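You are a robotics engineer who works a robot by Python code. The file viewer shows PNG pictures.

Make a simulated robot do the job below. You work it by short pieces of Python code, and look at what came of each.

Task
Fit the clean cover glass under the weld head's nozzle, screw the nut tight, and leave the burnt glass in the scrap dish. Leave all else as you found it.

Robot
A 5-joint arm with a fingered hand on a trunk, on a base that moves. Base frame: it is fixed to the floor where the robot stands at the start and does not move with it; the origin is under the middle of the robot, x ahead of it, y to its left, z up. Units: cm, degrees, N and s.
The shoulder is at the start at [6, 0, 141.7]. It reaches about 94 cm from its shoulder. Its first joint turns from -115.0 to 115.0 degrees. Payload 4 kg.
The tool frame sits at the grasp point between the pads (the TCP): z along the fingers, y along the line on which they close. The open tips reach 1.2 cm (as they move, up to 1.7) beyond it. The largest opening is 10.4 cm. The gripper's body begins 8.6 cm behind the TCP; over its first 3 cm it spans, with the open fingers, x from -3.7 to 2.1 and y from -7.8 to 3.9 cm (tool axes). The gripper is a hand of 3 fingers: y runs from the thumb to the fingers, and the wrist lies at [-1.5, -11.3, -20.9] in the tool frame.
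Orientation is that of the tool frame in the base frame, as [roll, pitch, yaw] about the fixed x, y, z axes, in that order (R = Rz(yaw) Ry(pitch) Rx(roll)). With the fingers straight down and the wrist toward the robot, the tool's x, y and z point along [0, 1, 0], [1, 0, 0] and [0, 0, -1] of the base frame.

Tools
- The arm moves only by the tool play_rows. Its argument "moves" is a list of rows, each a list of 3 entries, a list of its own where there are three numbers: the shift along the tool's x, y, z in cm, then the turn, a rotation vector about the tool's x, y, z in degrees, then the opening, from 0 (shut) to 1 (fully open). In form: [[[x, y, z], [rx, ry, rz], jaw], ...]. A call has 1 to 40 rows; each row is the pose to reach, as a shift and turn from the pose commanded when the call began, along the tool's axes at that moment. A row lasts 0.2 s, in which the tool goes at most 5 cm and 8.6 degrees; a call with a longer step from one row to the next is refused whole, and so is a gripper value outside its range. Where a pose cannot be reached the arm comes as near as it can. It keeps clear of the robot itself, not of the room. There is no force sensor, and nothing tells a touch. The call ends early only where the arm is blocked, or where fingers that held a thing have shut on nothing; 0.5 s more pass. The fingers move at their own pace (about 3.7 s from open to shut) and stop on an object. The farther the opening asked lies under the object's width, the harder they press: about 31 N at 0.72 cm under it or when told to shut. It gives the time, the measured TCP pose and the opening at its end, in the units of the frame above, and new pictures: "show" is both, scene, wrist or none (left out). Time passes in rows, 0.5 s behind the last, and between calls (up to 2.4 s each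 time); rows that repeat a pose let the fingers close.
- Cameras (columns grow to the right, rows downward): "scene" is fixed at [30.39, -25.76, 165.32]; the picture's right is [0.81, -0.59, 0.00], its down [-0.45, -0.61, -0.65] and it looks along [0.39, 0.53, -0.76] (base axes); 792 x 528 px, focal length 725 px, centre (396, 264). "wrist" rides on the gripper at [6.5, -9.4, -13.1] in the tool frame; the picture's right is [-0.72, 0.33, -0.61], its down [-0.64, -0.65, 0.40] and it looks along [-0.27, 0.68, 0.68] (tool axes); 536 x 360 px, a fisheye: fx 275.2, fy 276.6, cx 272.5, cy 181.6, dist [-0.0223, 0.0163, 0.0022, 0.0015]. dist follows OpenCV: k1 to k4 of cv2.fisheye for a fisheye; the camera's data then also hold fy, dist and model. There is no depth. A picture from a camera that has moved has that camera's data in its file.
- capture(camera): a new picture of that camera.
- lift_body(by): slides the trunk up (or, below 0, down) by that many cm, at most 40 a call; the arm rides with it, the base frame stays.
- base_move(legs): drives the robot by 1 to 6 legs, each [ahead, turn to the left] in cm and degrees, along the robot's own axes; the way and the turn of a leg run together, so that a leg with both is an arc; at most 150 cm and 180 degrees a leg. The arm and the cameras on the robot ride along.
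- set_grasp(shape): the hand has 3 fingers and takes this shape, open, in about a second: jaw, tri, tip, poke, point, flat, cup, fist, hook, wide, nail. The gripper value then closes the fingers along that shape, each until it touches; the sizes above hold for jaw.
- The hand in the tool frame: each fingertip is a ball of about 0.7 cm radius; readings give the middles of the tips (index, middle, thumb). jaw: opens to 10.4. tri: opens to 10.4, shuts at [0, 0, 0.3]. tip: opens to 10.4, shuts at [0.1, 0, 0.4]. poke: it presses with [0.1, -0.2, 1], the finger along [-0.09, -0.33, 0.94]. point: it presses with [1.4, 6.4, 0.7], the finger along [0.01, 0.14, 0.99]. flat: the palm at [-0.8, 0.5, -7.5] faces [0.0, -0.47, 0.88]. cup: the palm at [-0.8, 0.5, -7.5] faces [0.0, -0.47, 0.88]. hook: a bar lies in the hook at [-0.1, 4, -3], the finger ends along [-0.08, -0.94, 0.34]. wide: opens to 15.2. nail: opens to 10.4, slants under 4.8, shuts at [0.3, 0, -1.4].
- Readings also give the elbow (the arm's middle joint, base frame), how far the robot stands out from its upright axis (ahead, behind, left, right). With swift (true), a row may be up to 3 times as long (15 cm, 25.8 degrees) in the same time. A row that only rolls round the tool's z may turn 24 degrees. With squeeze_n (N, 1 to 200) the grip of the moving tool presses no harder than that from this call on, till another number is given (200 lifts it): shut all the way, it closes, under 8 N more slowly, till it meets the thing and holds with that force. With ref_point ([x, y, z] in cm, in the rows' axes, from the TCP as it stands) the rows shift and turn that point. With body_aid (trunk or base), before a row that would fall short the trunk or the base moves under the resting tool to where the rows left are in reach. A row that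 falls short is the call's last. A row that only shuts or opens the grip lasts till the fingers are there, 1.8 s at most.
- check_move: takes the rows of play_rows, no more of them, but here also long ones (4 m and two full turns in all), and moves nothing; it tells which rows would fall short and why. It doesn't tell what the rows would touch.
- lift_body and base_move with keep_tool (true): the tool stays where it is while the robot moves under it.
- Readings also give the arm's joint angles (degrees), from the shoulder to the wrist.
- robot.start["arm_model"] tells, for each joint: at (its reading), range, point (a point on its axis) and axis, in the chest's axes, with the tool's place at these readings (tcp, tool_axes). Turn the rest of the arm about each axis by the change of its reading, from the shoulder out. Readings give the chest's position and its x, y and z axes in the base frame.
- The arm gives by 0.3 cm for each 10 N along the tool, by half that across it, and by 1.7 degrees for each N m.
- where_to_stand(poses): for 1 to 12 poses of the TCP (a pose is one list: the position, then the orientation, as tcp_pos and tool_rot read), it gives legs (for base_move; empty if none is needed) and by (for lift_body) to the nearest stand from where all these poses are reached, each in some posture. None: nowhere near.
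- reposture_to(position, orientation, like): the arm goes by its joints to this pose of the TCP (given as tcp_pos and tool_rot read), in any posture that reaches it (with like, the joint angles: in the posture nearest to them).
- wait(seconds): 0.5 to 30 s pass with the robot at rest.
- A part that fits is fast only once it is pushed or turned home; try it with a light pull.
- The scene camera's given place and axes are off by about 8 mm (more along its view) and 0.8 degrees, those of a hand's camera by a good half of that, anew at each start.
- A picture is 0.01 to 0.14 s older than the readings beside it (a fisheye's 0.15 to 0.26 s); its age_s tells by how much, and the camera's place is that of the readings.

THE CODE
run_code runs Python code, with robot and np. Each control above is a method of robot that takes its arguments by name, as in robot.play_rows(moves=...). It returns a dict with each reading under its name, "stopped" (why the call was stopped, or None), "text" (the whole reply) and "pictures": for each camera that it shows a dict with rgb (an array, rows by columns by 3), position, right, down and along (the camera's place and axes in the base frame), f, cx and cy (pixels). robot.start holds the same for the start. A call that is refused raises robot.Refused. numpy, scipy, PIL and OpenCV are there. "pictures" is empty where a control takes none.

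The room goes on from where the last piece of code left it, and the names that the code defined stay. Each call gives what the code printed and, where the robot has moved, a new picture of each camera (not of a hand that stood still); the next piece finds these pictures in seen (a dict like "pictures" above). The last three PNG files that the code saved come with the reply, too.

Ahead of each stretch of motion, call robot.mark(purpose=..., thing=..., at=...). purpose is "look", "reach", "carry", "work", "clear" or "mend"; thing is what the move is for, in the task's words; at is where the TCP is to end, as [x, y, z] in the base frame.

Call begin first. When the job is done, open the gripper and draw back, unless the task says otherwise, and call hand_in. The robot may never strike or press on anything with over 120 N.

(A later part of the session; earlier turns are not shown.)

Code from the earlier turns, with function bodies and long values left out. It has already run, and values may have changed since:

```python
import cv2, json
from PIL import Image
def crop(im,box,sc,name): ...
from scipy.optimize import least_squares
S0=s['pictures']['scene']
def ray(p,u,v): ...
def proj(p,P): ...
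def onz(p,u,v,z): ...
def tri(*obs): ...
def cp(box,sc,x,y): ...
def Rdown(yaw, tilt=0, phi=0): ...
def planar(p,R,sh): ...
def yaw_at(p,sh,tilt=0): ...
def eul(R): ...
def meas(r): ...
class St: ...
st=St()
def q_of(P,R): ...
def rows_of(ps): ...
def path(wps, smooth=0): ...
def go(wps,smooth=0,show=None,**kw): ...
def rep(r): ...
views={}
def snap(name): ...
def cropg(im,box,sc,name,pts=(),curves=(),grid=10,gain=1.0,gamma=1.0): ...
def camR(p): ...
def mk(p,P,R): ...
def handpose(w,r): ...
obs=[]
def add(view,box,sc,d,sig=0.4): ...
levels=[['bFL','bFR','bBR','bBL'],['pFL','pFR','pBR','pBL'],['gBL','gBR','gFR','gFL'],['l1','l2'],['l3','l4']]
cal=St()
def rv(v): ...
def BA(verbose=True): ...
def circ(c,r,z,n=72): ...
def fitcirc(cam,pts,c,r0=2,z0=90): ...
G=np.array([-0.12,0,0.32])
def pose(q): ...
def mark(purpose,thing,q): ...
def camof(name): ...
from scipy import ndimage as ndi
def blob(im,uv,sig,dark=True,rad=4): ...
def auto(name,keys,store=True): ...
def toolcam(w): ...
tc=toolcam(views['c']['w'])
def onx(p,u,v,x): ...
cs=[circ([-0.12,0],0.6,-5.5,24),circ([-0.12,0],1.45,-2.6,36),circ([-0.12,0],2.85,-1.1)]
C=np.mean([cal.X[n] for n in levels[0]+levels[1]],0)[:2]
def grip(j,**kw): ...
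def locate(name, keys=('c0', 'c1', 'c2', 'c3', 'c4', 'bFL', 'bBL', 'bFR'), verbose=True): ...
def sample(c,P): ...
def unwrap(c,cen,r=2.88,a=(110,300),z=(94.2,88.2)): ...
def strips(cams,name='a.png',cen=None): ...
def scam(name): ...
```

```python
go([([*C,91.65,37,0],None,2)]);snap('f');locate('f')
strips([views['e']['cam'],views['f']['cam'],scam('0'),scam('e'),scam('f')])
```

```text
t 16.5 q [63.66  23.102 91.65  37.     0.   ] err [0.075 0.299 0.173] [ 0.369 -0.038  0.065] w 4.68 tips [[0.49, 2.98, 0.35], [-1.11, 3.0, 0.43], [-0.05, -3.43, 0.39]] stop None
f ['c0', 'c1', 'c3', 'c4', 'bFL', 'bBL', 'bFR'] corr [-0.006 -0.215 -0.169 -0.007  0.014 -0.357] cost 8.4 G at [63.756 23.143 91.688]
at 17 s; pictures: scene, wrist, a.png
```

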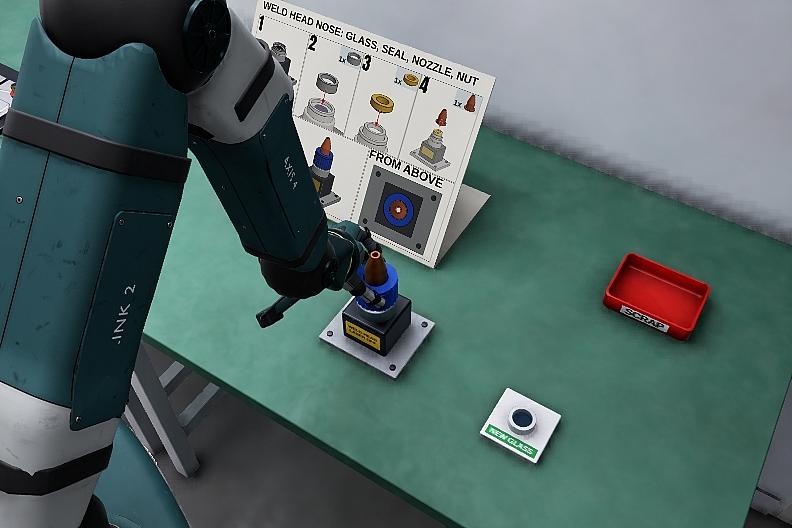

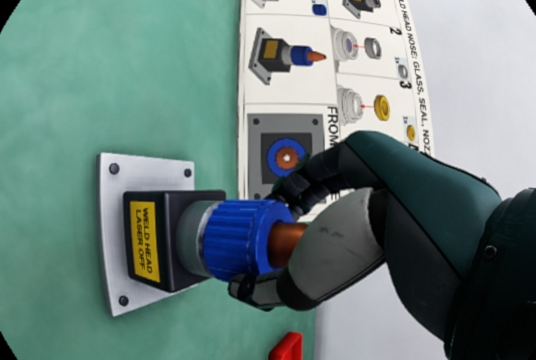

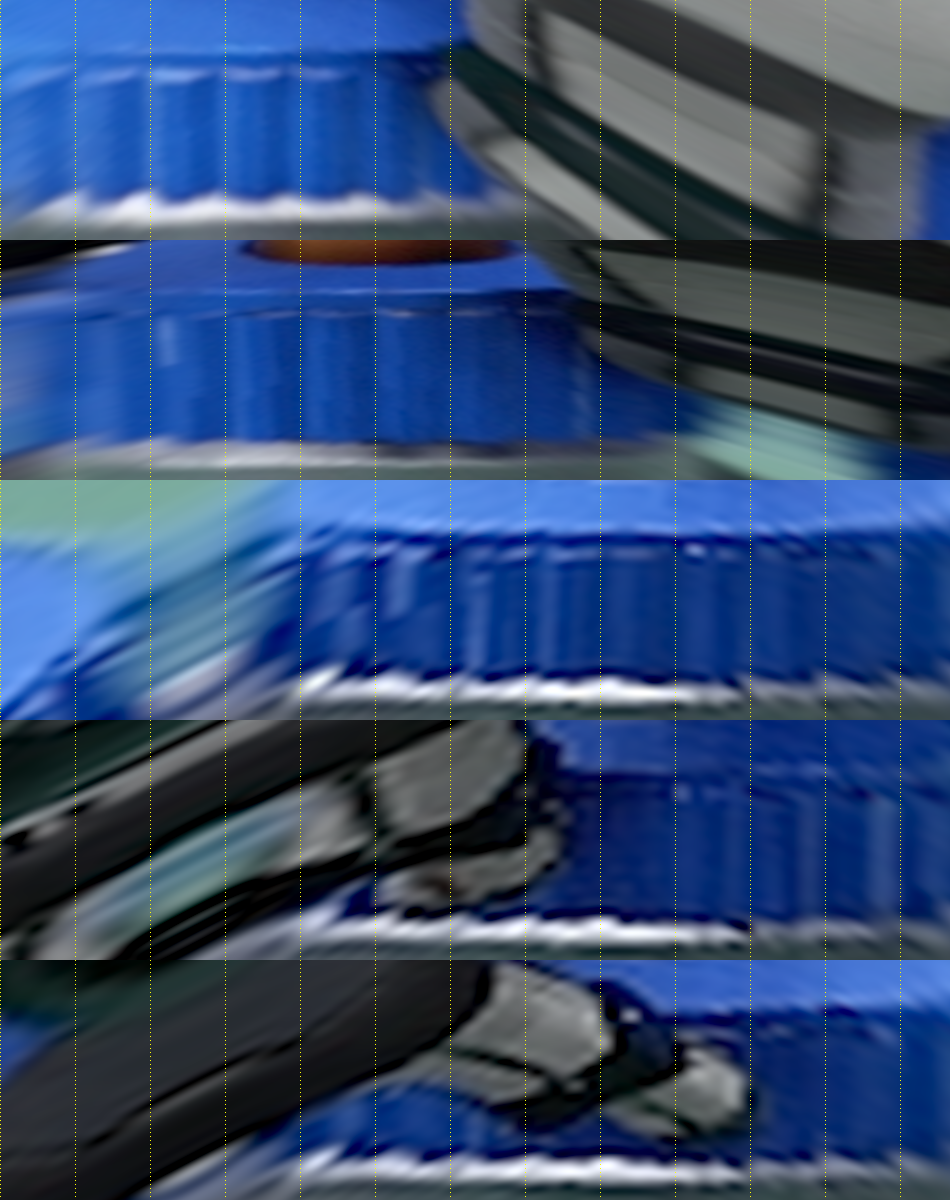

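```python
v=views['f']
T=v['H'][0]+np.array(v['r']['fingertips'])@v['H'][1].T;print(T,np.linalg.norm(T[:,:2]-C,axis=1))
cropg(v['w']['rgb'],(160,150,340,330),6,'a.png',pts=proj(v['cam'],T),curves=[proj(v['cam'],circ(C,2.82,92.9)),proj(v['cam'],circ(C,2.82,89.2))],gamma=0.6)
cropg(v['s']['rgb'],(320,215,420,335),8,'b.png',pts=proj(cal.S,T),gamma=0.6)
d=np.abs(v['s']['rgb'].astype(int)-S0['rgb']);cropg(np.clip(d*3,0,255).astype(np.uint8),(320,215,420,335),8,'c.png')
print(v['r']['text'])
```

```text
[[64.661 26.03  91.372]
 [65.938 25.393 92.1  ]
 [62.165 20.105 91.576]] [3.095 3.23  3.349]
t: 16.5
tcp_pos: [63.5, 23.52, 92.04]
tool_rot: [179.6, 29.9, 153.0]
gripper_width: 4.68
shape: jaw
fingertips: [[0.49, 2.98, 0.35], [-1.11, 3.0, 0.43], [-0.05, -3.43, 0.39]]
joint angles: [-29.9, 37.2, 0.0, 129.9, 0.0, -33.5, -43.5]
elbow: [40.07, 11.48, 144.64]
joints allow a turn about the tool's z of: [0.0, 0.0]
trunk travel left (down, up): [-71.0, 28.0]
robot x, y, heading: [13.55, 0.35, -0.2]
stands out: [53.5, 28.6, 32.6, 32.6]
chest position: [13.7, -0.09, 119.66]
chest axes: [[1.0, -0.0035, -0.0003], [0.0035, 1.0, 0.0002], [0.0003, -0.0002, 1.0]]
at 17 s; pictures: a.png, b.png, c.png
```

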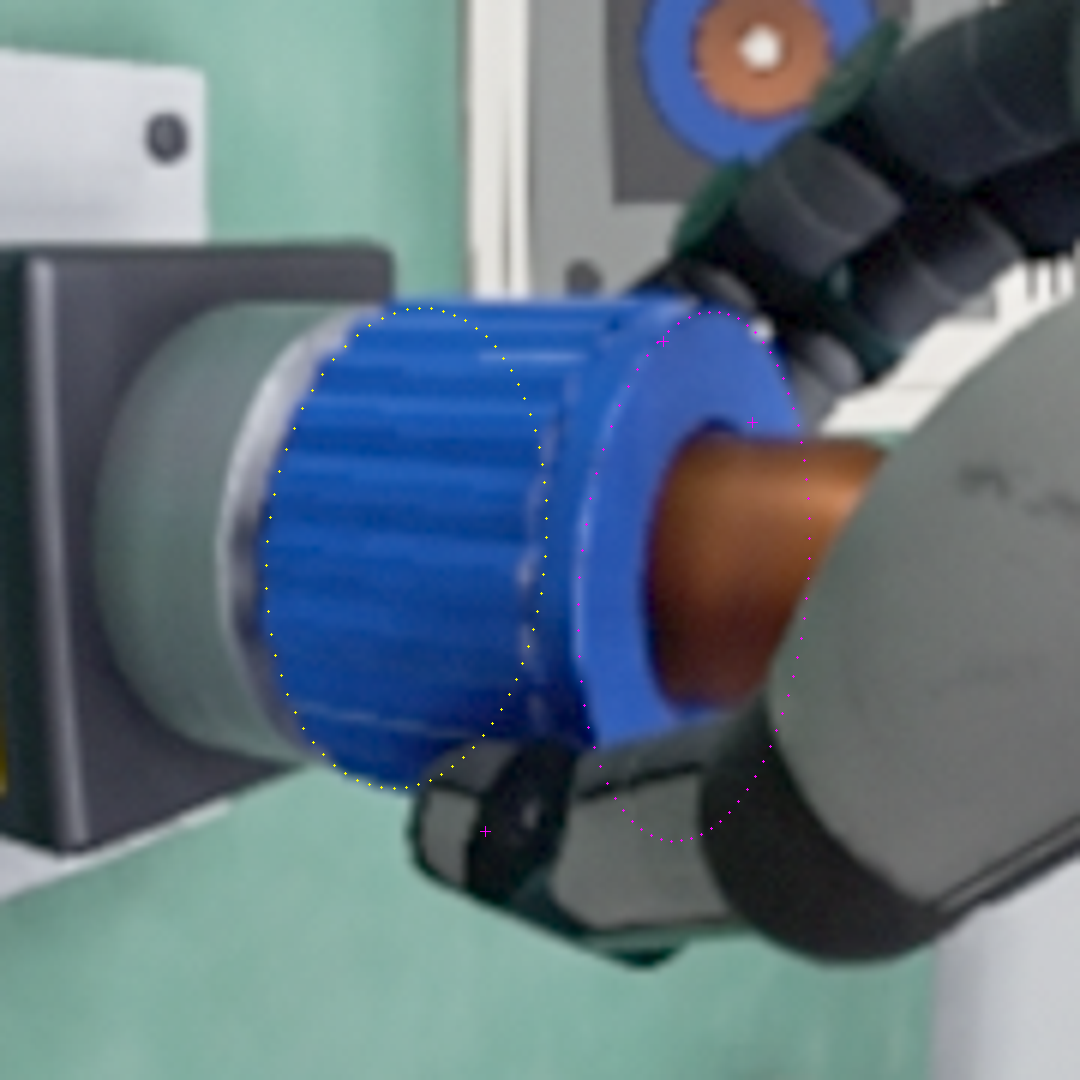

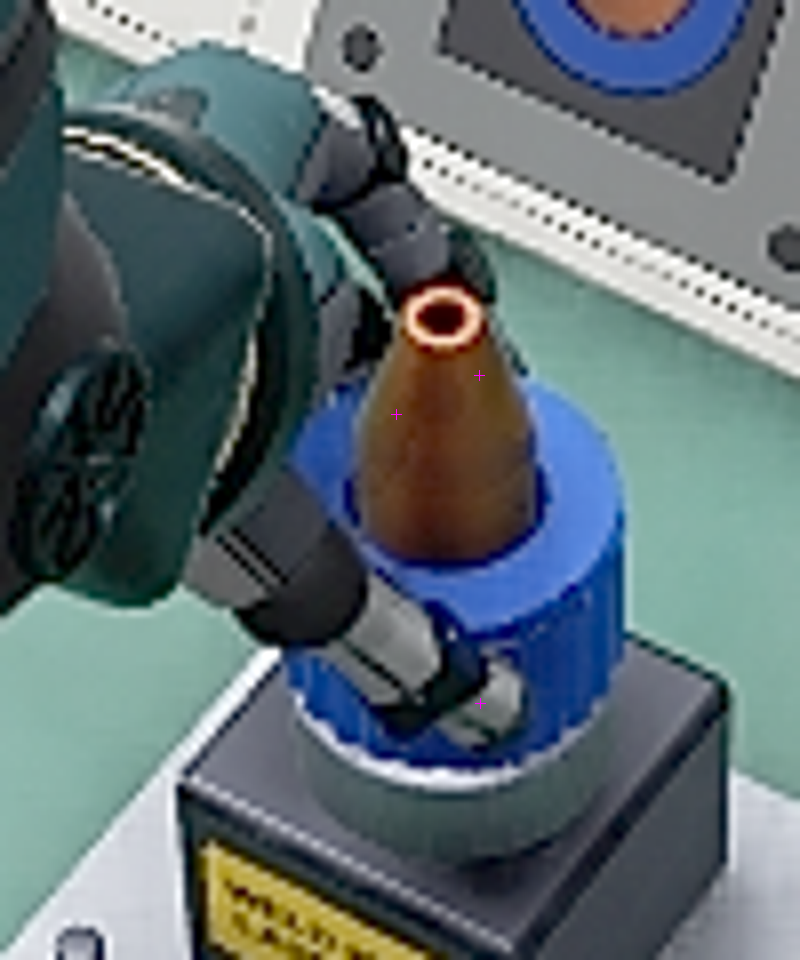

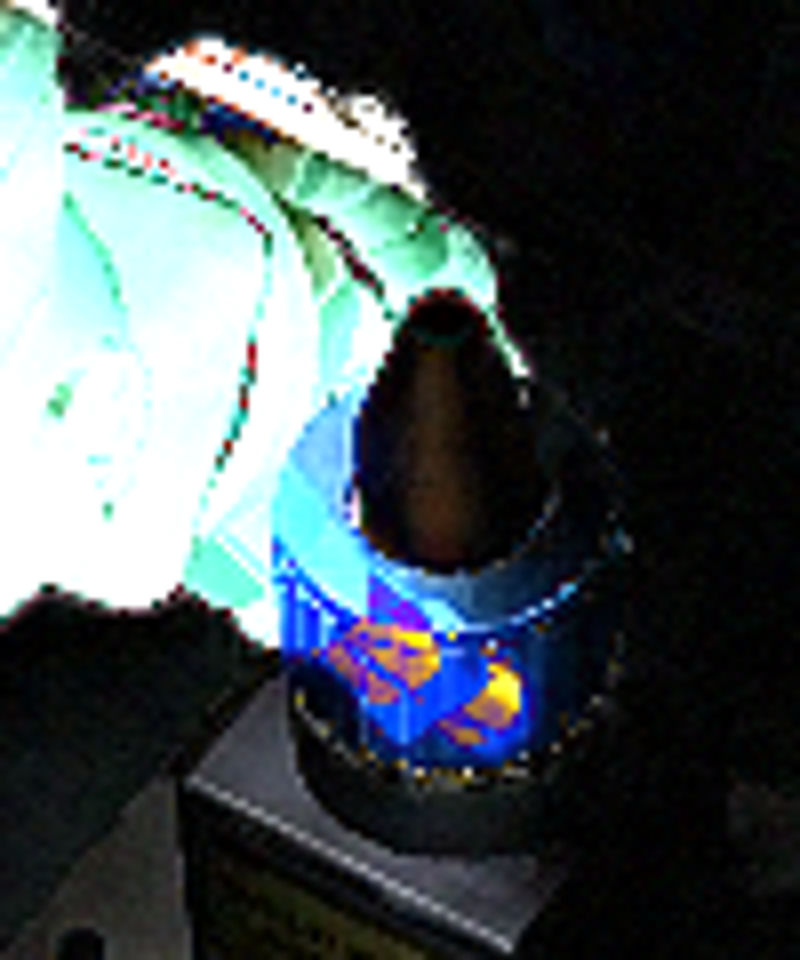

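```python
for n in 'def':
    for k,uv in views[n]['ob']: obs.append((n,k,uv,0.3 if k[0]=='c' else 0.5))
BA()
C=np.mean([cal.X[n] for n in levels[0]+levels[1]],0)[:2];print(C,cal.X['tip'])
for n in 'acdef': locate(n)
```

```text
cost 39.421324603146324 169 
x [-0.03  -0.935  1.022 -0.513  0.482 -0.074  0.46   0.122 -0.681  0.059
 -0.579 -0.046] 
sd [0.233 0.203 0.269 0.155 0.154 0.129 0.066 0.073 0.076 0.116 0.104 0.129]
0 [-0.004  0.018 -0.011  0.003  0.017  0.012]
1 [ 0.022  0.023 -0.005  0.001  0.009  0.009]
a [ 0.003  0.043 -0.014  0.025 -0.068  0.087]
b [ 0.025  0.028  0.026 -0.025 -0.07   0.082]
c [-0.     0.009  0.189 -0.038  0.041  0.069]
d [-0.024  0.066 -0.053  0.001  0.011 -0.058]
e [-0.049 -0.095 -0.041  0.019  0.014 -0.123]
f [ 0.026 -0.104 -0.038  0.008  0.005 -0.085]
bBL [65.611 29.663 81.253] [0.092 0.063 0.124]
bBR [69.439 19.84  81.253] [0.11  0.062 0.124]
bFL [57.685 26.519 81.254] [0.08  0.057 0.124]
bFR [61.506 16.707 81.254] [0.092 0.053 0.124]
c0 [77.264 36.74  86.068] [0.139 0.098 0.14 ]
c1 [77.374 42.092 89.55 ] [0.141 0.121 0.134]
c2 [80.934 32.79  89.583] [0.143 0.085 0.125]
c3 [77.141 31.343 82.623] [0.138 0.079 0.146]
c4 [73.546 40.6   82.614] [0.137 0.119 0.168]
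g [70.018  0.102 82.435] [0.181 0.088 0.169]
gBL [72.232  5.136 80.96 ] [0.141 0.075 0.132]
gBR [75.128 -2.265 80.96 ] [0.172 0.088 0.133]
gFL [64.792  2.263 80.957] [0.127 0.076 0.132]
gFR [67.698 -5.151 80.959] [0.155 0.088 0.133]
l1 [59.254 24.506 85.518] [0.087 0.064 0.145]
l2 [61.334 19.228 85.518] [0.101 0.068 0.145]
l3 [61.145 19.138 82.709] [0.104 0.07  0.152]
l4 [59.113 24.452 82.709] [0.087 0.058 0.152]
pBL [66.273 31.236 80.993] [0.1   0.073 0.137]
pBR [70.977 19.151 80.991] [0.122 0.068 0.137]
pFL [56.129 27.228 80.991] [0.083 0.064 0.137]
pFR [60.861 15.172 80.993] [0.098 0.057 0.137]
tip [63.634 23.147 97.414] [0.085 0.051 0.102]
centre [63.56  23.182 81.253] [63.56  23.197 80.992]
[63.56  23.189] [63.634 23.147 97.414]
a ['c0', 'c1', 'c2', 'c3', 'c4', 'bFL', 'bBL', 'bFR'] corr [ 0.016  0.093  0.003  0.006 -0.012  0.073] cost 1.1 G at [ 56.296  12.154 104.705]
c ['c0', 'c1', 'c2', 'c3', 'c4', 'bFL', 'bBL', 'bFR'] corr [-0.025  0.045  0.16  -0.01  -0.01  -0.019] cost 3.7 G at [63.693 23.177 91.675]
d ['c0', 'c1', 'c2', 'c3', 'c4', 'bFL', 'bBL', 'bFR'] corr [-0.021  0.072 -0.06  -0.007  0.005 -0.071] cost 3.4 G at [63.657 23.2   91.452]
e ['c0', 'c1', 'c2', 'c3', 'c4', 'bFL', 'bBL', 'bFR'] corr [-0.053 -0.092 -0.043  0.021  0.011 -0.155] cost 3.7 G at [63.797 23.173 91.66 ]
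f ['c0', 'c1', 'c3', 'c4', 'bFL', 'bBL', 'bFR'] corr [ 0.024 -0.103 -0.04   0.017  0.008 -0.107] cost 2.7 G at [63.786 23.256 91.816]
at 17 s; pictures: none, as the robot has not moved
```

```python
C=np.array([63.6,23.16])
def phase(c,a0,a1,z=(92.1,89.8),cen=None):
    u=unwrap(c,C if cen is None else cen,a=(a0,a1),z=z).mean(2).mean(0);t=np.arange(a0,a1,0.2)[:len(u)]
    u=u-ndi.uniform_filter1d(u,75,mode='reflect');zc=(u*np.hanning(len(u))*np.exp(2j*np.pi*t/15)).sum()
    return round(float(np.angle(zc)/2/np.pi*15%15),1),round(float(abs(zc)/len(u)*4),1)
print([phase(views[n]['cam'],*a) for n,a in(('a',(160,220)),('c',(125,160)),('d',(120,150)),('e',(130,190)),('f',(135,205)))])
mark("work","nut",[*C,91.3,35])
grip(0.66);snap('g');locate('g')
go([([*C,91.3,-32,0],None,2)]);snap('h');locate('h')
grip(0.0);snap('i');locate('i')
go([([*C,91.3,-22,0],None,2)]);snap('j');locate('j')
print([phase(views[n]['cam'],*a) for n,a in(('g',(135,205)),('h',(125,160)),('i',(120,150)),('j',(122,165)))])
strips([views[n]['cam'] for n in 'ghij'])
```

```text
[(9.4, 7.9), (10.9, 15.0), (11.5, 12.6), (6.5, 9.5), (9.0, 8.8)]
t 17.6 q [63.66  23.102 91.65  37.     0.   ] err [ 0.055  0.209 -0.037] [ 0.215  0.04  -0.135] w 6.83 tips [[0.64, 4.21, 0.34], [-1.15, 4.15, 0.38], [-0.03, -4.32, 0.31]] stop None
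g ['c0', 'c1', 'c3', 'c4', 'bFL', 'bBL', 'bFR'] corr [-0.009 -0.023  0.034 -0.017 -0.029  0.121] cost 3.3 G at [63.709 23.224 91.684]
t 20.9 q [ 63.6   23.16  91.3  -32.     0.  ] err [-0.107  0.159  0.069] [ 0.346 -0.126 -0.069] w 7.04 tips [[0.65, 4.19, 0.42], [-1.15, 4.15, 0.38], [-0.03, -4.32, 0.31]] stop None
h ['c0', 'c1', 'c2', 'c3', 'c4', 'bFL', 'bBL', 'bFR'] corr [-0.004  0.08  -0.043 -0.273  0.     0.195] cost 8.2 G at [63.566 23.323 91.324]
t 22.8 q [ 63.6   23.16  91.3  -32.     0.  ] err [0.013 0.139 0.039] [ 0.246 -0.116 -0.169] w 4.42 tips [[0.75, 3.04, 0.43], [-1.13, 2.94, 0.27], [0.14, -3.31, 0.3]] stop None
i ['c0', 'c1', 'c2', 'c3', 'c4', 'bFL', 'bBL', 'bFR'] corr [-0.071  0.038 -0.055 -0.045  0.011  0.006] cost 5.2 G at [63.645 23.333 91.319]
t 23.7 q [ 63.6   23.16  91.3  -22.     0.  ] err [0.002 0.124 0.139] [ 0.215  0.015 -0.326] w 4.32 tips [[0.75, 2.88, 0.39], [-1.13, 2.94, 0.27], [0.14, -3.31, 0.3]] stop None
j ['c0', 'c1', 'c2', 'c3', 'c4', 'bFL', 'bBL', 'bFR'] corr [ 0.011  0.107  0.001  0.06  -0.005 -0.22 ] cost 5.4 G at [63.639 23.337 91.426]
[(9.2, 8.6), (9.9, 14.8), (10.9, 11.3), (4.4, 12.2)]
at 24 s; pictures: scene, wrist, a.png
```

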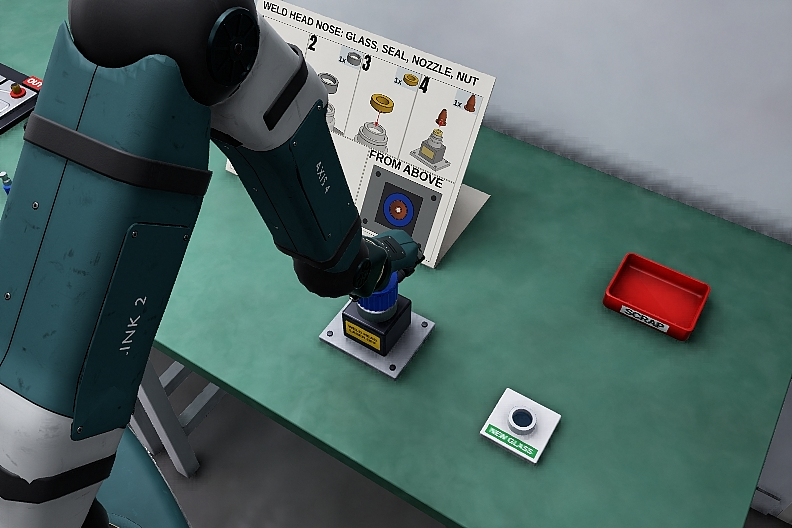

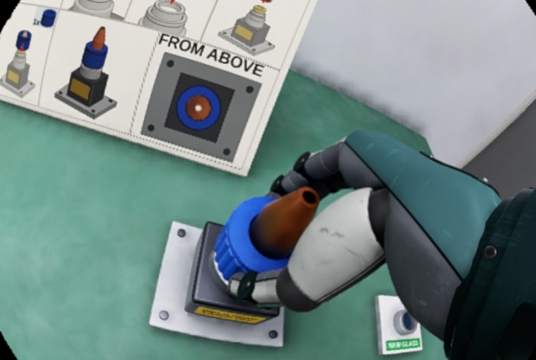

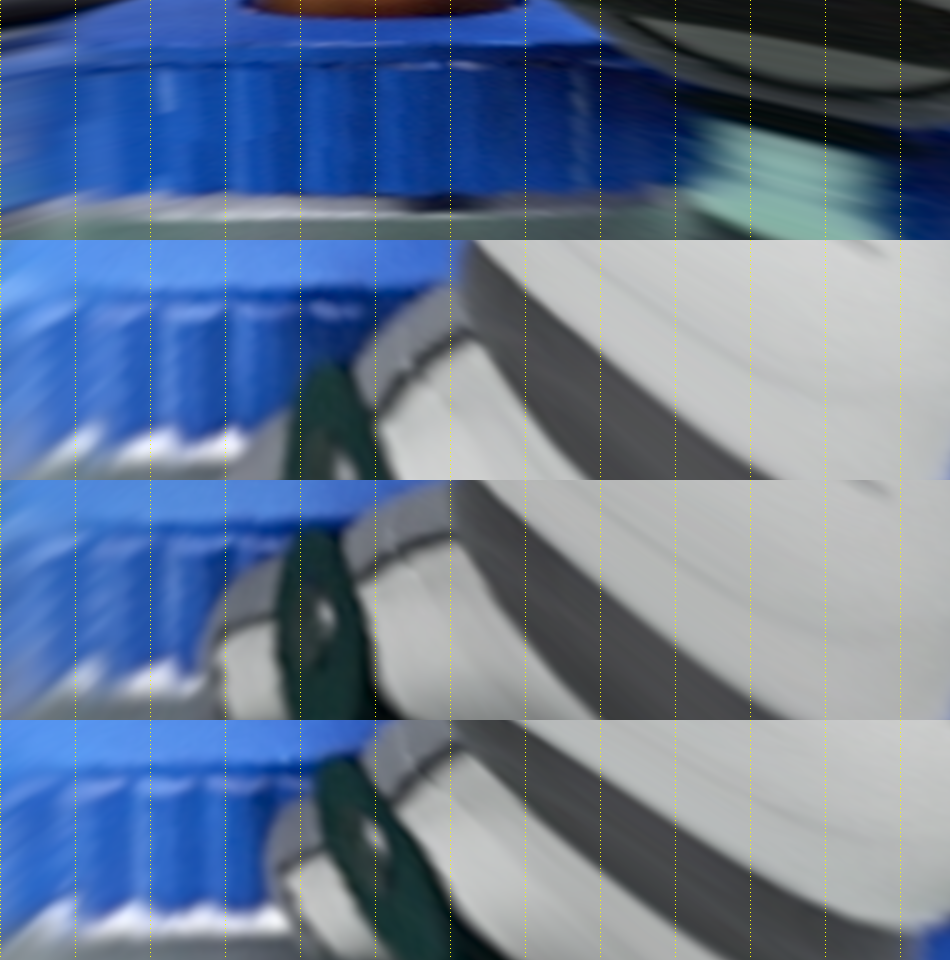

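```python
def edges(c,a=(150,190),cen=None):
    u=unwrap(c,C if cen is None else cen,a=a,z=(95,87.5)).mean(1);z=np.arange(95,87.5,-0.025)[:len(u)]
    b=u[:,2]-u[:,0];db=ndi.gaussian_filter1d(b,2,order=1);m=(z<90.8)
    i=np.where(m)[0][db[m].argmin()]
    return round(z[i],2)
go([([*C,91.4,37,0],None,2)]);snap('k');locate('k')
grip(0.64);snap('l');locate('l')
print([(phase(views[n]['cam'],135,205),edges(views[n]['cam'])) for n in 'fgkl'])
strips([views[n]['cam'] for n in 'gkl']+[scam('g'),scam('l')])
```

```text
t 26.9 q [63.6  23.16 91.4  37.    0.  ] err [-0.254  0.281  0.163] [ 0.259  0.128 -0.026] w 4.22 tips [[0.67, 2.99, 0.32], [-1.04, 3.03, 0.39], [0.14, -3.31, 0.3]] stop None
k ['c0', 'c1', 'c3', 'c4', 'bFL', 'bBL', 'bFR'] corr [-0.021  0.029 -0.017  0.141 -0.01  -0.139] cost 3.7 G at [63.388 23.428 91.61 ]
t 28.2 q [63.6  23.16 91.4  37.    0.  ] err [0.056 0.071 0.023] [ 0.169 -0.05   0.074] w 6.77 tips [[0.61, 4.06, 0.42], [-1.2, 4.07, 0.36], [0.01, -4.23, 0.35]] stop None
l ['c0', 'c1', 'c3', 'c4', 'bFL', 'bBL', 'bFR'] corr [ 0.057 -0.013  0.05  -0.031 -0.055  0.073] cost 3.6 G at [63.757 23.23  91.547]
[((9.0, 8.8), np.float64(89.32)), ((9.2, 8.6), np.float64(89.35)), ((4.3, 9.6), np.float64(89.37)), ((5.6, 8.0), np.float64(89.4))]
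at 28 s; pictures: scene, wrist, a.png
```

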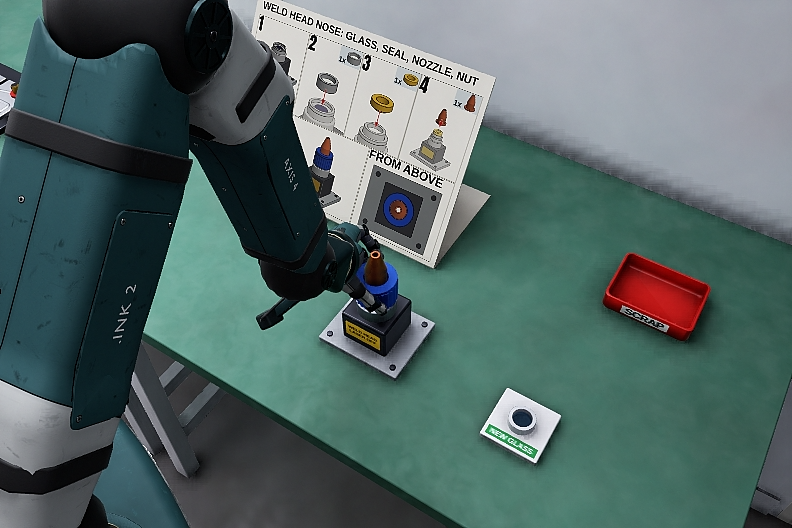

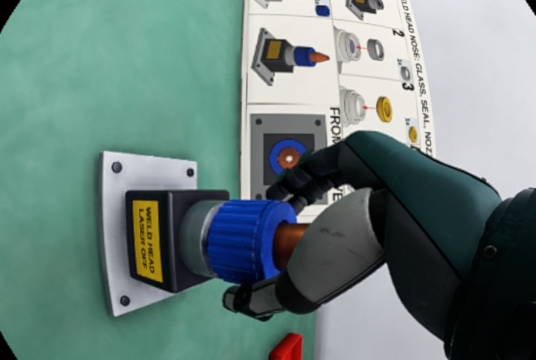

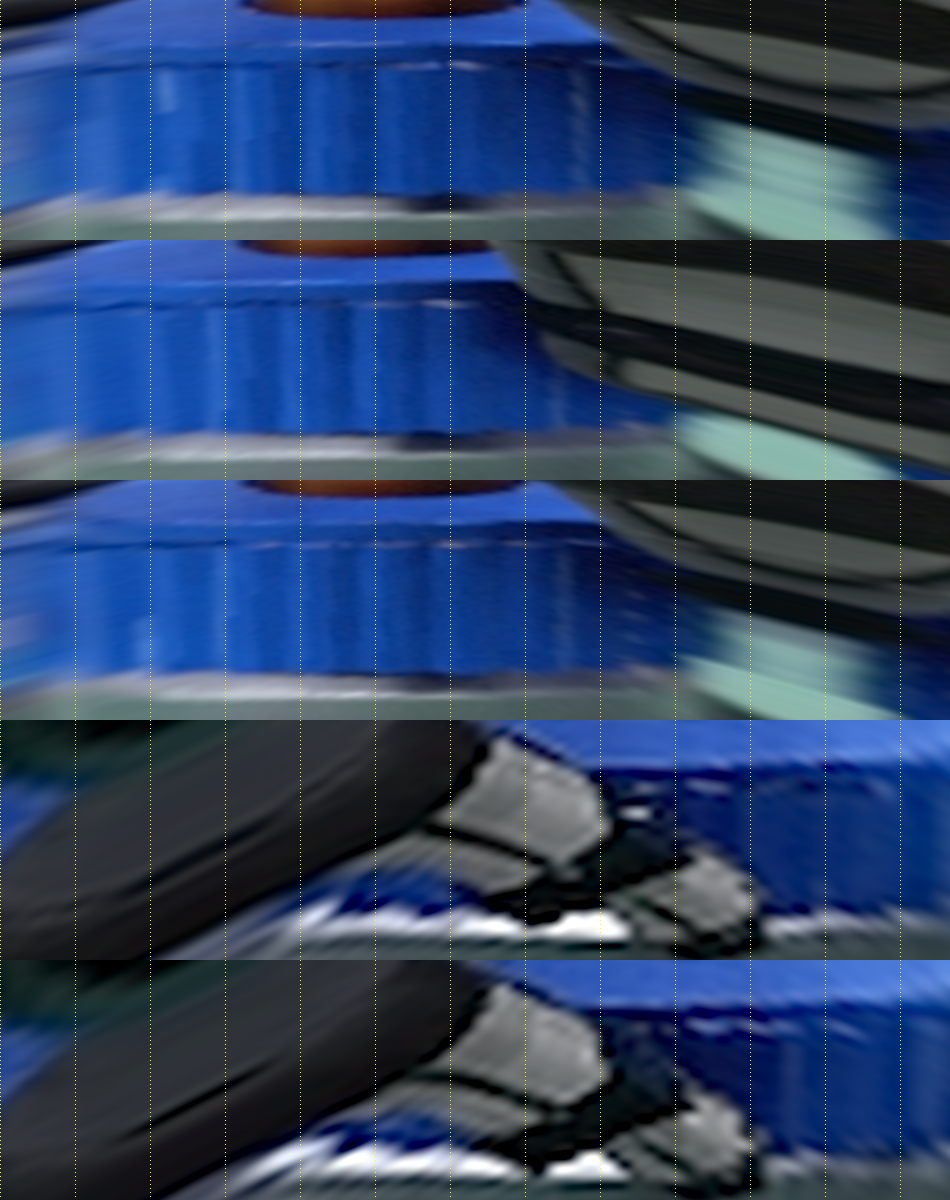

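```python
def stroke(tag,a0,a1,z0,z1,sq,rel=True):
    go([([*C,z0,a0,0],None,2,8.2)])
    grip(0.0,squeeze_n=sq)
    go([([*C,z1,a1,0],None,2,7.5)]);snap(tag+'a');locate(tag+'a')
    if rel: grip(0.64);snap(tag+'b');locate(tag+'b')
stroke('m',-35,37,91.35,91.45,14)
print([(phase(views[n]['cam'],135,205),edges(views[n]['cam'])) for n in ['g','l','ma','mb']])
strips([views[n]['cam'] for n in ['l','ma','mb']]+[scam('l'),scam('mb')])
```

```text
t 31.3 q [ 63.6   23.16  91.35 -35.     0.  ] err [-0.023  0.108  0.072] [ 0.07  -0.011  0.074] w 6.71 tips [[0.61, 4.06, 0.42], [-1.2, 4.07, 0.36], [0.01, -4.23, 0.35]] stop None
t 32.8 q [ 63.6   23.16  91.35 -35.     0.  ] err [0.007 0.128 0.022] [0.083 0.076 0.122] w 4.92 tips [[0.7, 3.11, 0.38], [-1.12, 3.17, 0.4], [0.06, -3.31, 0.35]] stop None
t 35.9 q [63.6  23.16 91.45 37.    0.  ] err [-0.234  0.211  0.103] [ 0.214  0.039 -0.026] w 4.75 tips [[0.72, 2.96, 0.36], [-1.12, 3.17, 0.4], [0.21, -3.31, 0.3]] stop None
ma ['c0', 'c2', 'c3', 'c4', 'bBL'] corr [ 0.092 -0.027 -0.021 -0.006 -0.005 -0.104] cost 49.9 G at [63.553 23.397 91.509]
t 37.1 q [63.6  23.16 91.45 37.    0.  ] err [ 0.046  0.001 -0.017] [ 0.368 -0.04  -0.226] w 6.7 tips [[0.62, 3.98, 0.36], [-1.07, 4.19, 0.39], [0.02, -4.13, 0.34]] stop None
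mb ['c0', 'c1', 'c3', 'c4', 'bFL', 'bBL', 'bFR'] corr [ 0.024  0.086  0.024 -0.011 -0.037  0.187] cost 4.1 G at [63.741 23.263 91.574]
[((9.2, 8.6), np.float64(89.35)), ((5.6, 8.0), np.float64(89.4)), ((10.4, 7.4), np.float64(89.37)), ((11.5, 9.0), np.float64(89.42))]
at 37 s; pictures: scene, wrist, a.png
```

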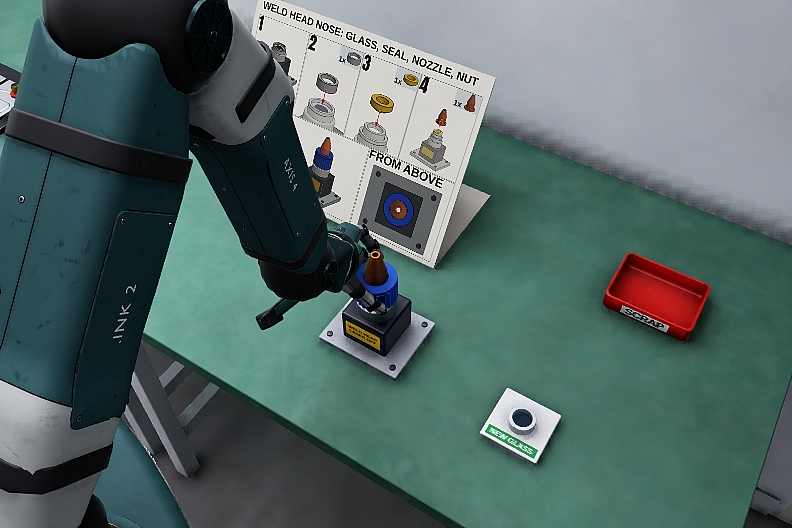

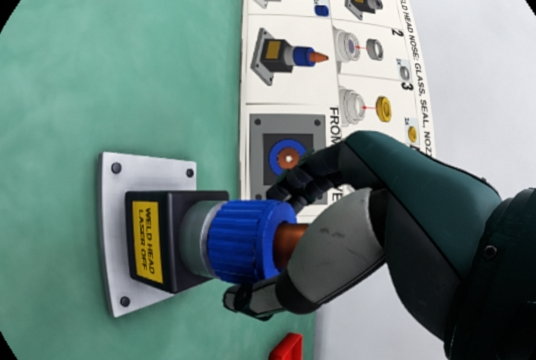

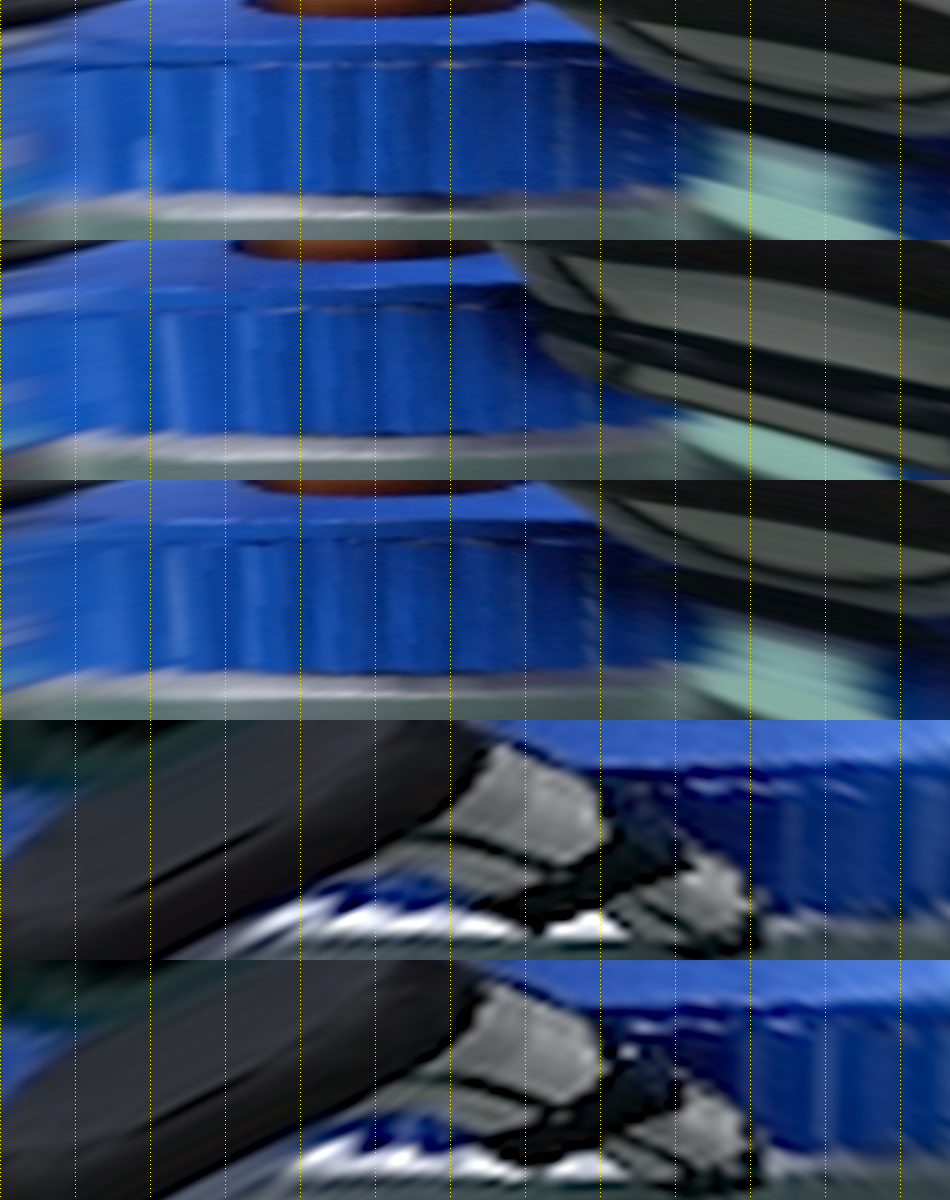

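```python
def locate(name,keys=('c0','c1','c2','c3','c4','bFL','bBL','bFR'),verbose=True):
    v=views[name];P,R=handpose(v['w'],v['r'])
    def cam(x):
        R2=rv(x[3:])@R;return mk(v['w'],P+x[:3]+R2@cal.cP,R2@cal.cR)
    x=np.zeros(6)
    for tol in (6,2.0):
        c=cam(x);ob=[]
        for k in keys:
            d=np.linalg.norm(cal.X[k]-c['position']);pr=proj(c,cal.X[k])
            if cv2.pointPolygonTest(HAND,tuple(map(float,pr)),False)>0: continue
            uv,sc=blob(c['rgb'],pr,0.42*275/d/1.414,k!='c0',rad=4)
            if uv is not None and sc>30 and np.linalg.norm(uv-pr)<tol: ob.append((k,uv))
        f=lambda x:np.concatenate([(proj(cam(x),cal.X[k])-uv)/(0.25 if k[0]=='c' else 0.4) for k,uv in ob]+[x/0.09])
        o=least_squares(f,np.zeros(6),loss='soft_l1');x=o.x
    v['cam']=cam(o.x);v['H']=(P+o.x[:3],rv(o.x[3:])@R);v['ob']=ob
    if verbose: print(name,[k for k,_ in ob],'cost',round(o.cost,1),'G at',v['H'][0]+v['H'][1]@G)
    return v['cam']
HAND=np.array([(262,185),(300,148),(355,125),(536,180),(536,360),(205,360),(208,295),(280,255)],np.float32)
stroke('n',-35,37,91.35,91.55,12)
print([(phase(views[n]['cam'],135,205),edges(views[n]['cam'])) for n in ['mb','na','nb']])
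strips([views[n]['cam'] for n in ['mb','na','nb']])
```

```text
t 40.2 q [ 63.6   23.16  91.35 -35.     0.  ] err [ 0.047 -0.002  0.142] [ 0.155 -0.113 -0.174] w 6.64 tips [[0.62, 3.98, 0.36], [-1.07, 4.19, 0.39], [0.02, -4.13, 0.34]] stop None
t 41.7 q [ 63.6   23.16  91.35 -35.     0.  ] err [-0.073 -0.082 -0.068] [ 0.057 -0.097 -0.074] w 4.88 tips [[0.59, 3.05, 0.4], [-1.1, 3.14, 0.47], [-0.04, -3.4, 0.23]] stop None
t 44.9 q [63.6  23.16 91.55 37.    0.  ] err [-0.004  0.121 -0.047] [ 0.259  0.128 -0.126] w 4.79 tips [[0.59, 3.05, 0.4], [-1.17, 2.99, 0.42], [-0.04, -3.4, 0.23]] stop None
na ['c0', 'c1', 'c3', 'c4', 'bFL', 'bBL', 'bFR'] cost 22.7 G at [63.576 23.379 91.579]
t 45.9 q [63.6  23.16 91.55 37.    0.  ] err [-0.004  0.101 -0.097] [ 0.337  0.088 -0.176] w 6.74 tips [[0.61, 4.03, 0.41], [-1.08, 4.05, 0.45], [-0.06, -4.22, 0.29]] stop None
nb ['c0', 'c1', 'c3', 'c4', 'bFL', 'bBL', 'bFR'] cost 3.7 G at [63.642 23.262 91.623]
[((11.5, 9.0), np.float64(89.42)), ((3.2, 7.4), np.float64(89.22)), ((7.5, 9.0), np.float64(89.42))]
at 46 s; pictures: scene, wrist, a.png
```

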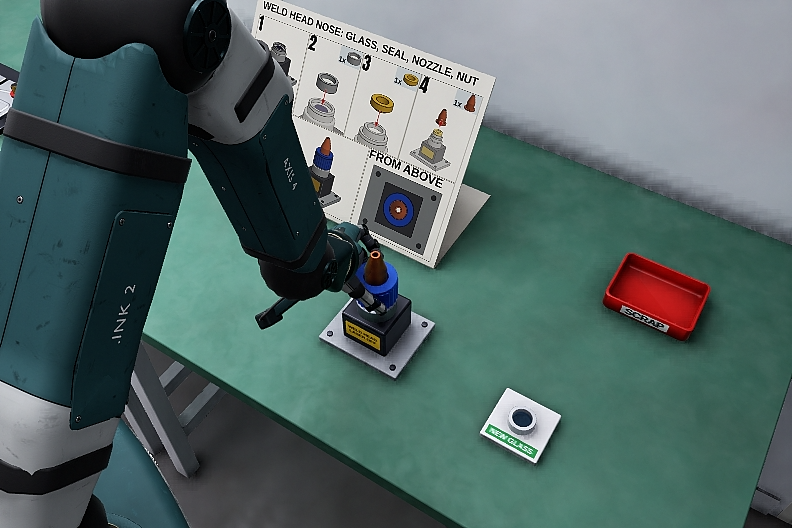

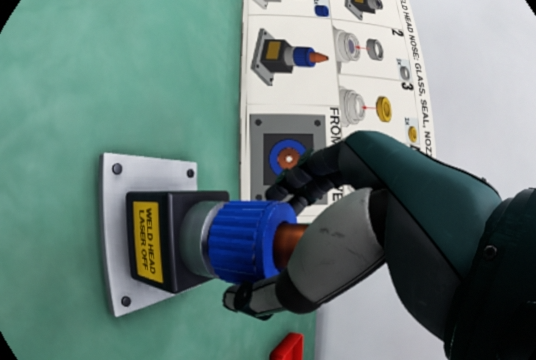

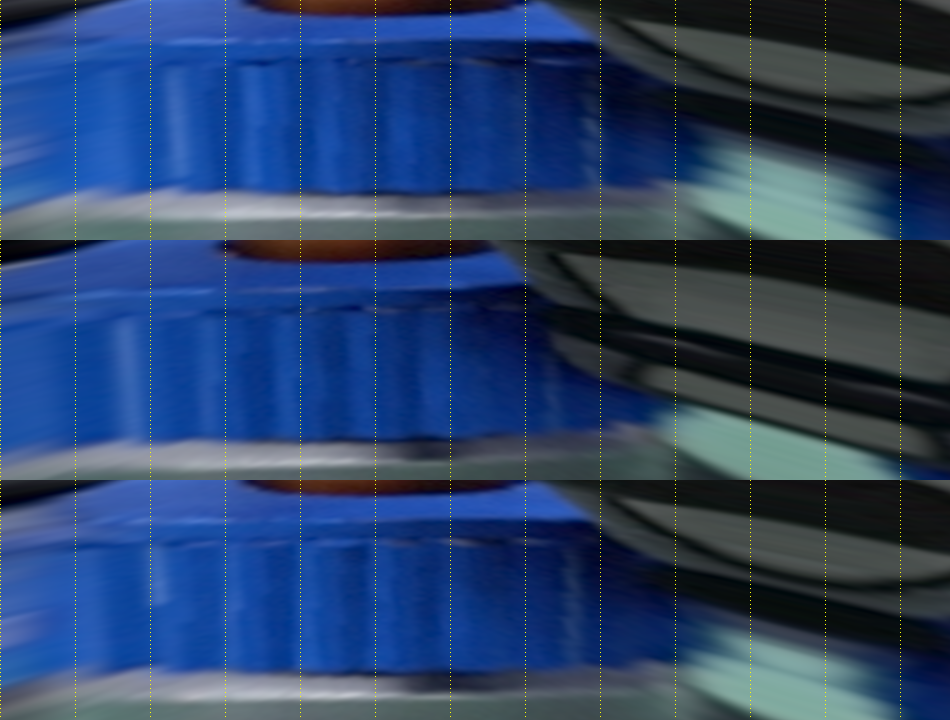

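```python
for n in ['0','f','g','k','l','ma','mb','na','nb']:
    im=views[n]['s']['rgb'];print(n,[blob(im,proj(cal.S,cal.X[k]),2.2 if k!='tip' else 1.8)[0].round(2) for k in('bFL','bFR','bBR','tip','c3')])
for n in['na','nb']:
    v=views[n];print([(k,(proj(v['cam'],cal.X[k])-uv).round(1)) for k,uv in v['ob']])
def multi(ims,box,sc,name,gamma=0.7,cols=3):
    x0,y0,x1,y1=box;L=[np.array(Image.fromarray((255*(i[y0:y1,x0:x1]/255.)**gamma).astype(np.uint8)).resize(((x1-x0)*sc,(y1-y0)*sc),Image.BICUBIC)) for i in ims]
    while len(L)%cols: L.append(L[0]*0)
    Image.fromarray(np.vstack([np.hstack(L[i:i+cols]) for i in range(0,len(L),cols)])).save(name)
multi([views[n]['w']['rgb'] for n in['g','mb','na','nb']],(170,180,310,300),5,'a.png',cols=2)
multi([views[n]['s']['rgb'] for n in['0','g','l','mb','na','nb']],(345,245,410,330),6,'b.png')
```

```text
0 [array([329.79, 333.3 ]), array([392.4 , 367.26]), array([424.36, 324.22]), array([374.8 , 253.98]), array([418.15, 245.71])]
f [array([329.85, 333.39]), array([392.35, 367.25]), array([424.4 , 324.22]), array([374.85, 254.21]), array([418.16, 245.69])]
g [array([329.83, 333.4 ]), array([392.36, 367.27]), array([424.39, 324.21]), array([374.82, 254.13]), array([418.17, 245.7 ])]
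k [array([329.84, 333.4 ]), array([392.41, 367.28]), array([424.38, 324.2 ]), array([374.95, 254.18]), array([418.17, 245.71])]
l [array([329.84, 333.41]), array([392.34, 367.25]), array([424.39, 324.22]), array([374.84, 254.16]), array([418.18, 245.7 ])]
ma [array([329.84, 333.41]), array([392.39, 367.26]), array([424.39, 324.21]), array([374.94, 254.18]), array([418.18, 245.68])]
mb [array([329.83, 333.39]), array([392.35, 367.25]), array([424.39, 324.21]), array([374.84, 254.15]), array([418.18, 245.7 ])]
na [array([329.85, 333.41]), array([392.37, 367.26]), array([424.39, 324.21]), array([374.86, 254.2 ]), array([418.16, 245.7 ])]
nb [array([329.84, 333.4 ]), array([392.34, 367.25]), array([424.39, 324.22]), array([374.84, 254.13]), array([418.16, 245.7 ])]
[('c0', array([-0.4,  0.2])), ('c1', array([0.2, 0.6])), ('c3', array([-0.3, -0.1])), ('c4', array([ 0.2, -0.4])), ('bFL', array([ 0.3, -0.2])), ('bBL', array([ 0.4, -0.2])), ('bFR', array([-0.4,  0.2]))]
[('c0', array([-0.1, -0. ])), ('c1', array([-0.1, -0.1])), ('c3', array([0.4, 0.2])), ('c4', array([ 0. , -0.1])), ('bFL', array([-0.3,  0.2])), ('bBL', array([0.3, 0.2])), ('bFR', array([ 0.2, -0.1]))]
at 46 s; pictures: a.png, b.png
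```

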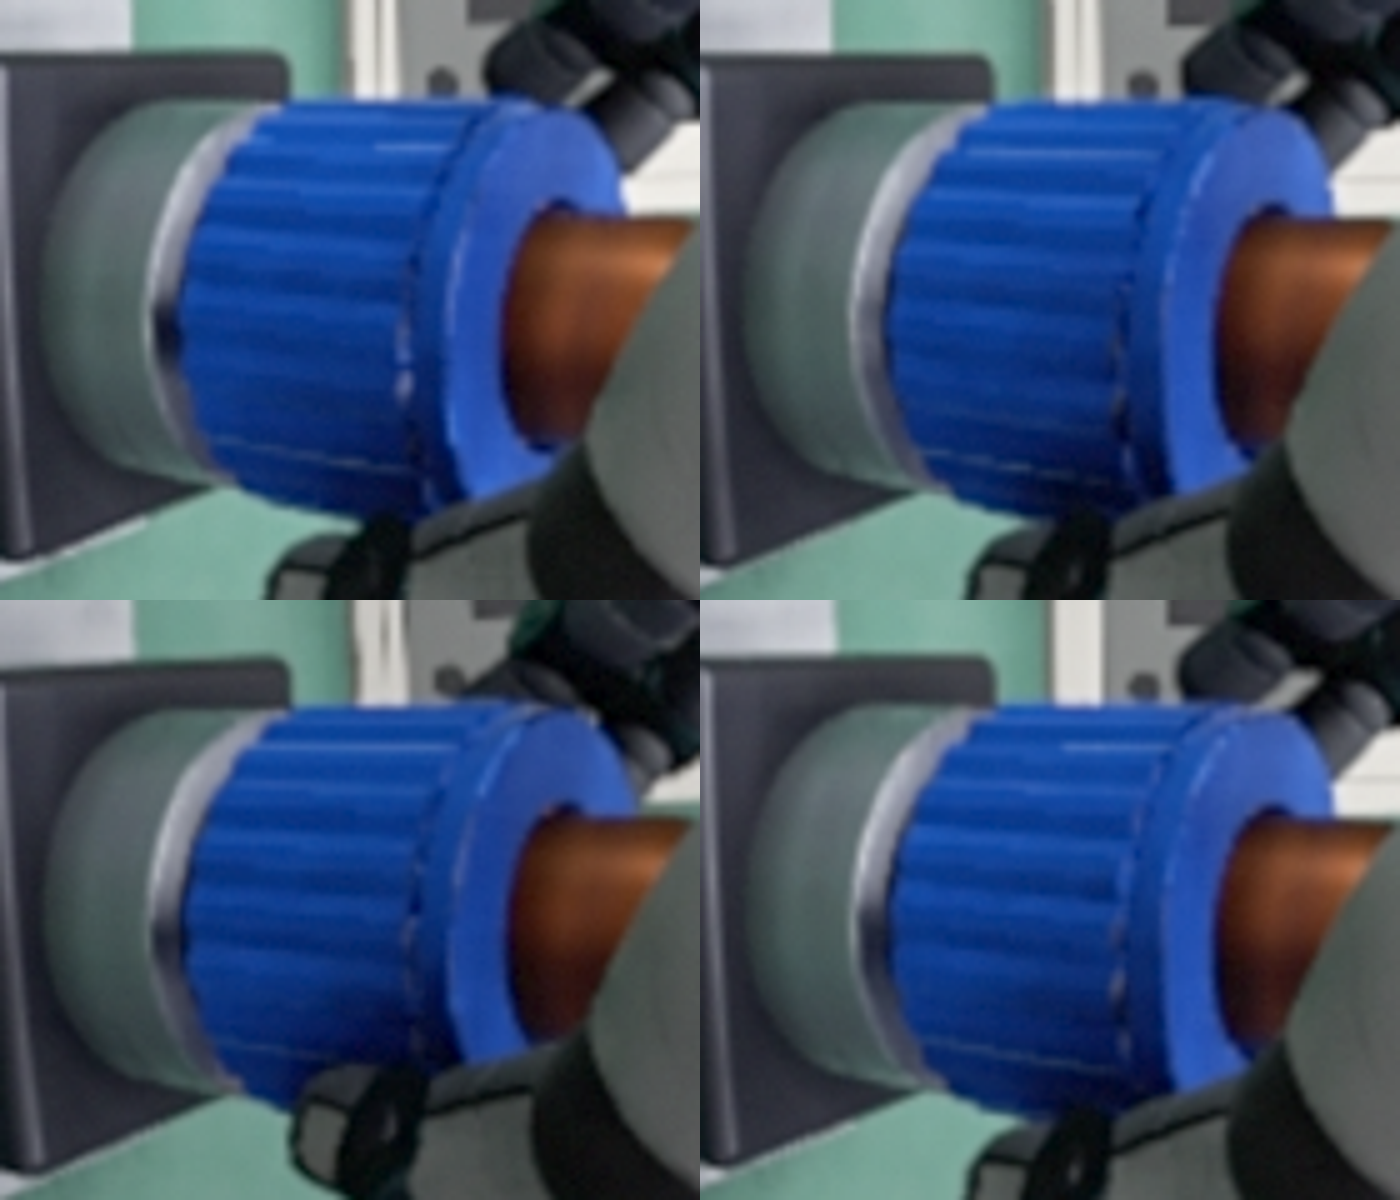

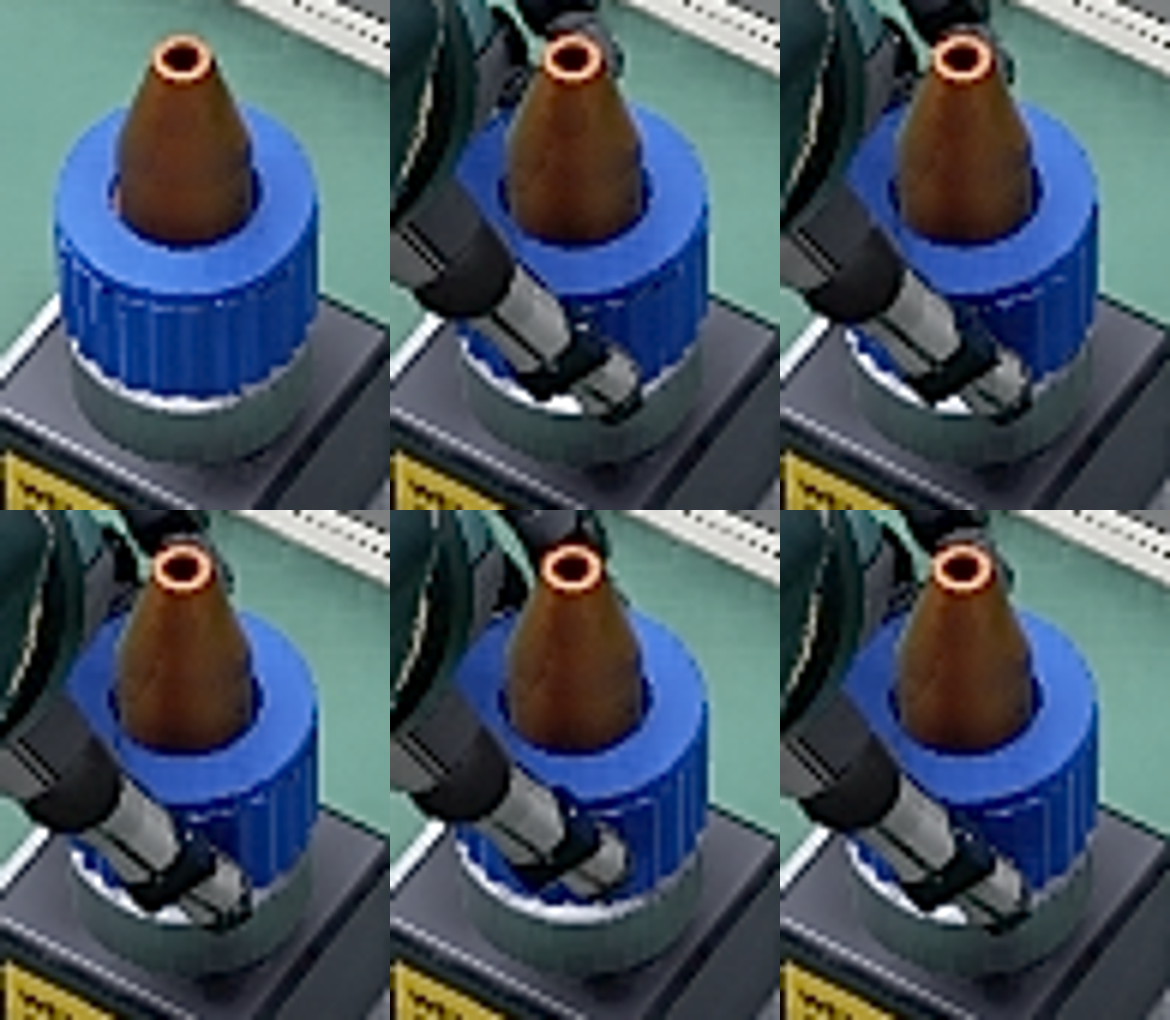

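```python
def go(wps,smooth=0,show=None,ease=True,**kw):
    qs=path(wps,smooth)
    if ease:   # slow down into the last pose
        prev=qs[-2] if len(qs)>1 else np.r_[st.q,st.jaw]
        qs=np.vstack([qs[:-1],qs[-1]*0.85+prev*0.15,qs[-1]])
    assert len(qs)<=40,len(qs)
    ps=[(*pose(q),q[5]) for q in qs]
    if show: kw['show']=show
    r=robot.play_rows(moves=rows_of(ps),**kw)
    st.P,st.R,st.jaw=ps[-1];st.q=qs[-1][:5];rep(r);return r
stroke('o',-35,0,91.35,91.6,12,rel=False)
print([(phase(views[n]['cam'],130,190),edges(views[n]['cam'],(140,180))) for n in ['e','oa']])
strips([views[n]['cam'] for n in ['e','oa']])
```

```text
t 49.0 q [ 63.6   23.16  91.35 -35.     0.  ] err [ 0.007 -0.052  0.182] [ 0.465 -0.073 -0.226] w 6.67 tips [[0.61, 4.03, 0.41], [-1.1, 3.96, 0.4], [-0.01, -4.06, 0.31]] stop None
t 50.3 q [ 63.6   23.16  91.35 -35.     0.  ] err [-0.003 -0.052  0.152] [ 0.366 -0.057 -0.226] w 4.89 tips [[0.6, 3.09, 0.39], [-1.06, 3.16, 0.4], [-0.02, -3.4, 0.26]] stop None
t 52.1 q [63.6  23.16 91.6   0.    0.  ] err [-0.057  0.142 -0.06 ] [ 0.401 -0.138 -0.427] w 4.78 tips [[0.56, 2.85, 0.45], [-1.09, 3.09, 0.4], [-0.02, -3.4, 0.26]] stop None
oa ['c0', 'c1', 'c2', 'c3', 'c4', 'bFL', 'bBL'] cost 15.5 G at [63.58  23.386 91.57 ]
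[((6.5, 9.5), np.float64(89.37)), ((11.5, 11.2), np.float64(89.32))]
at 52 s; pictures: scene, wrist, a.png
```

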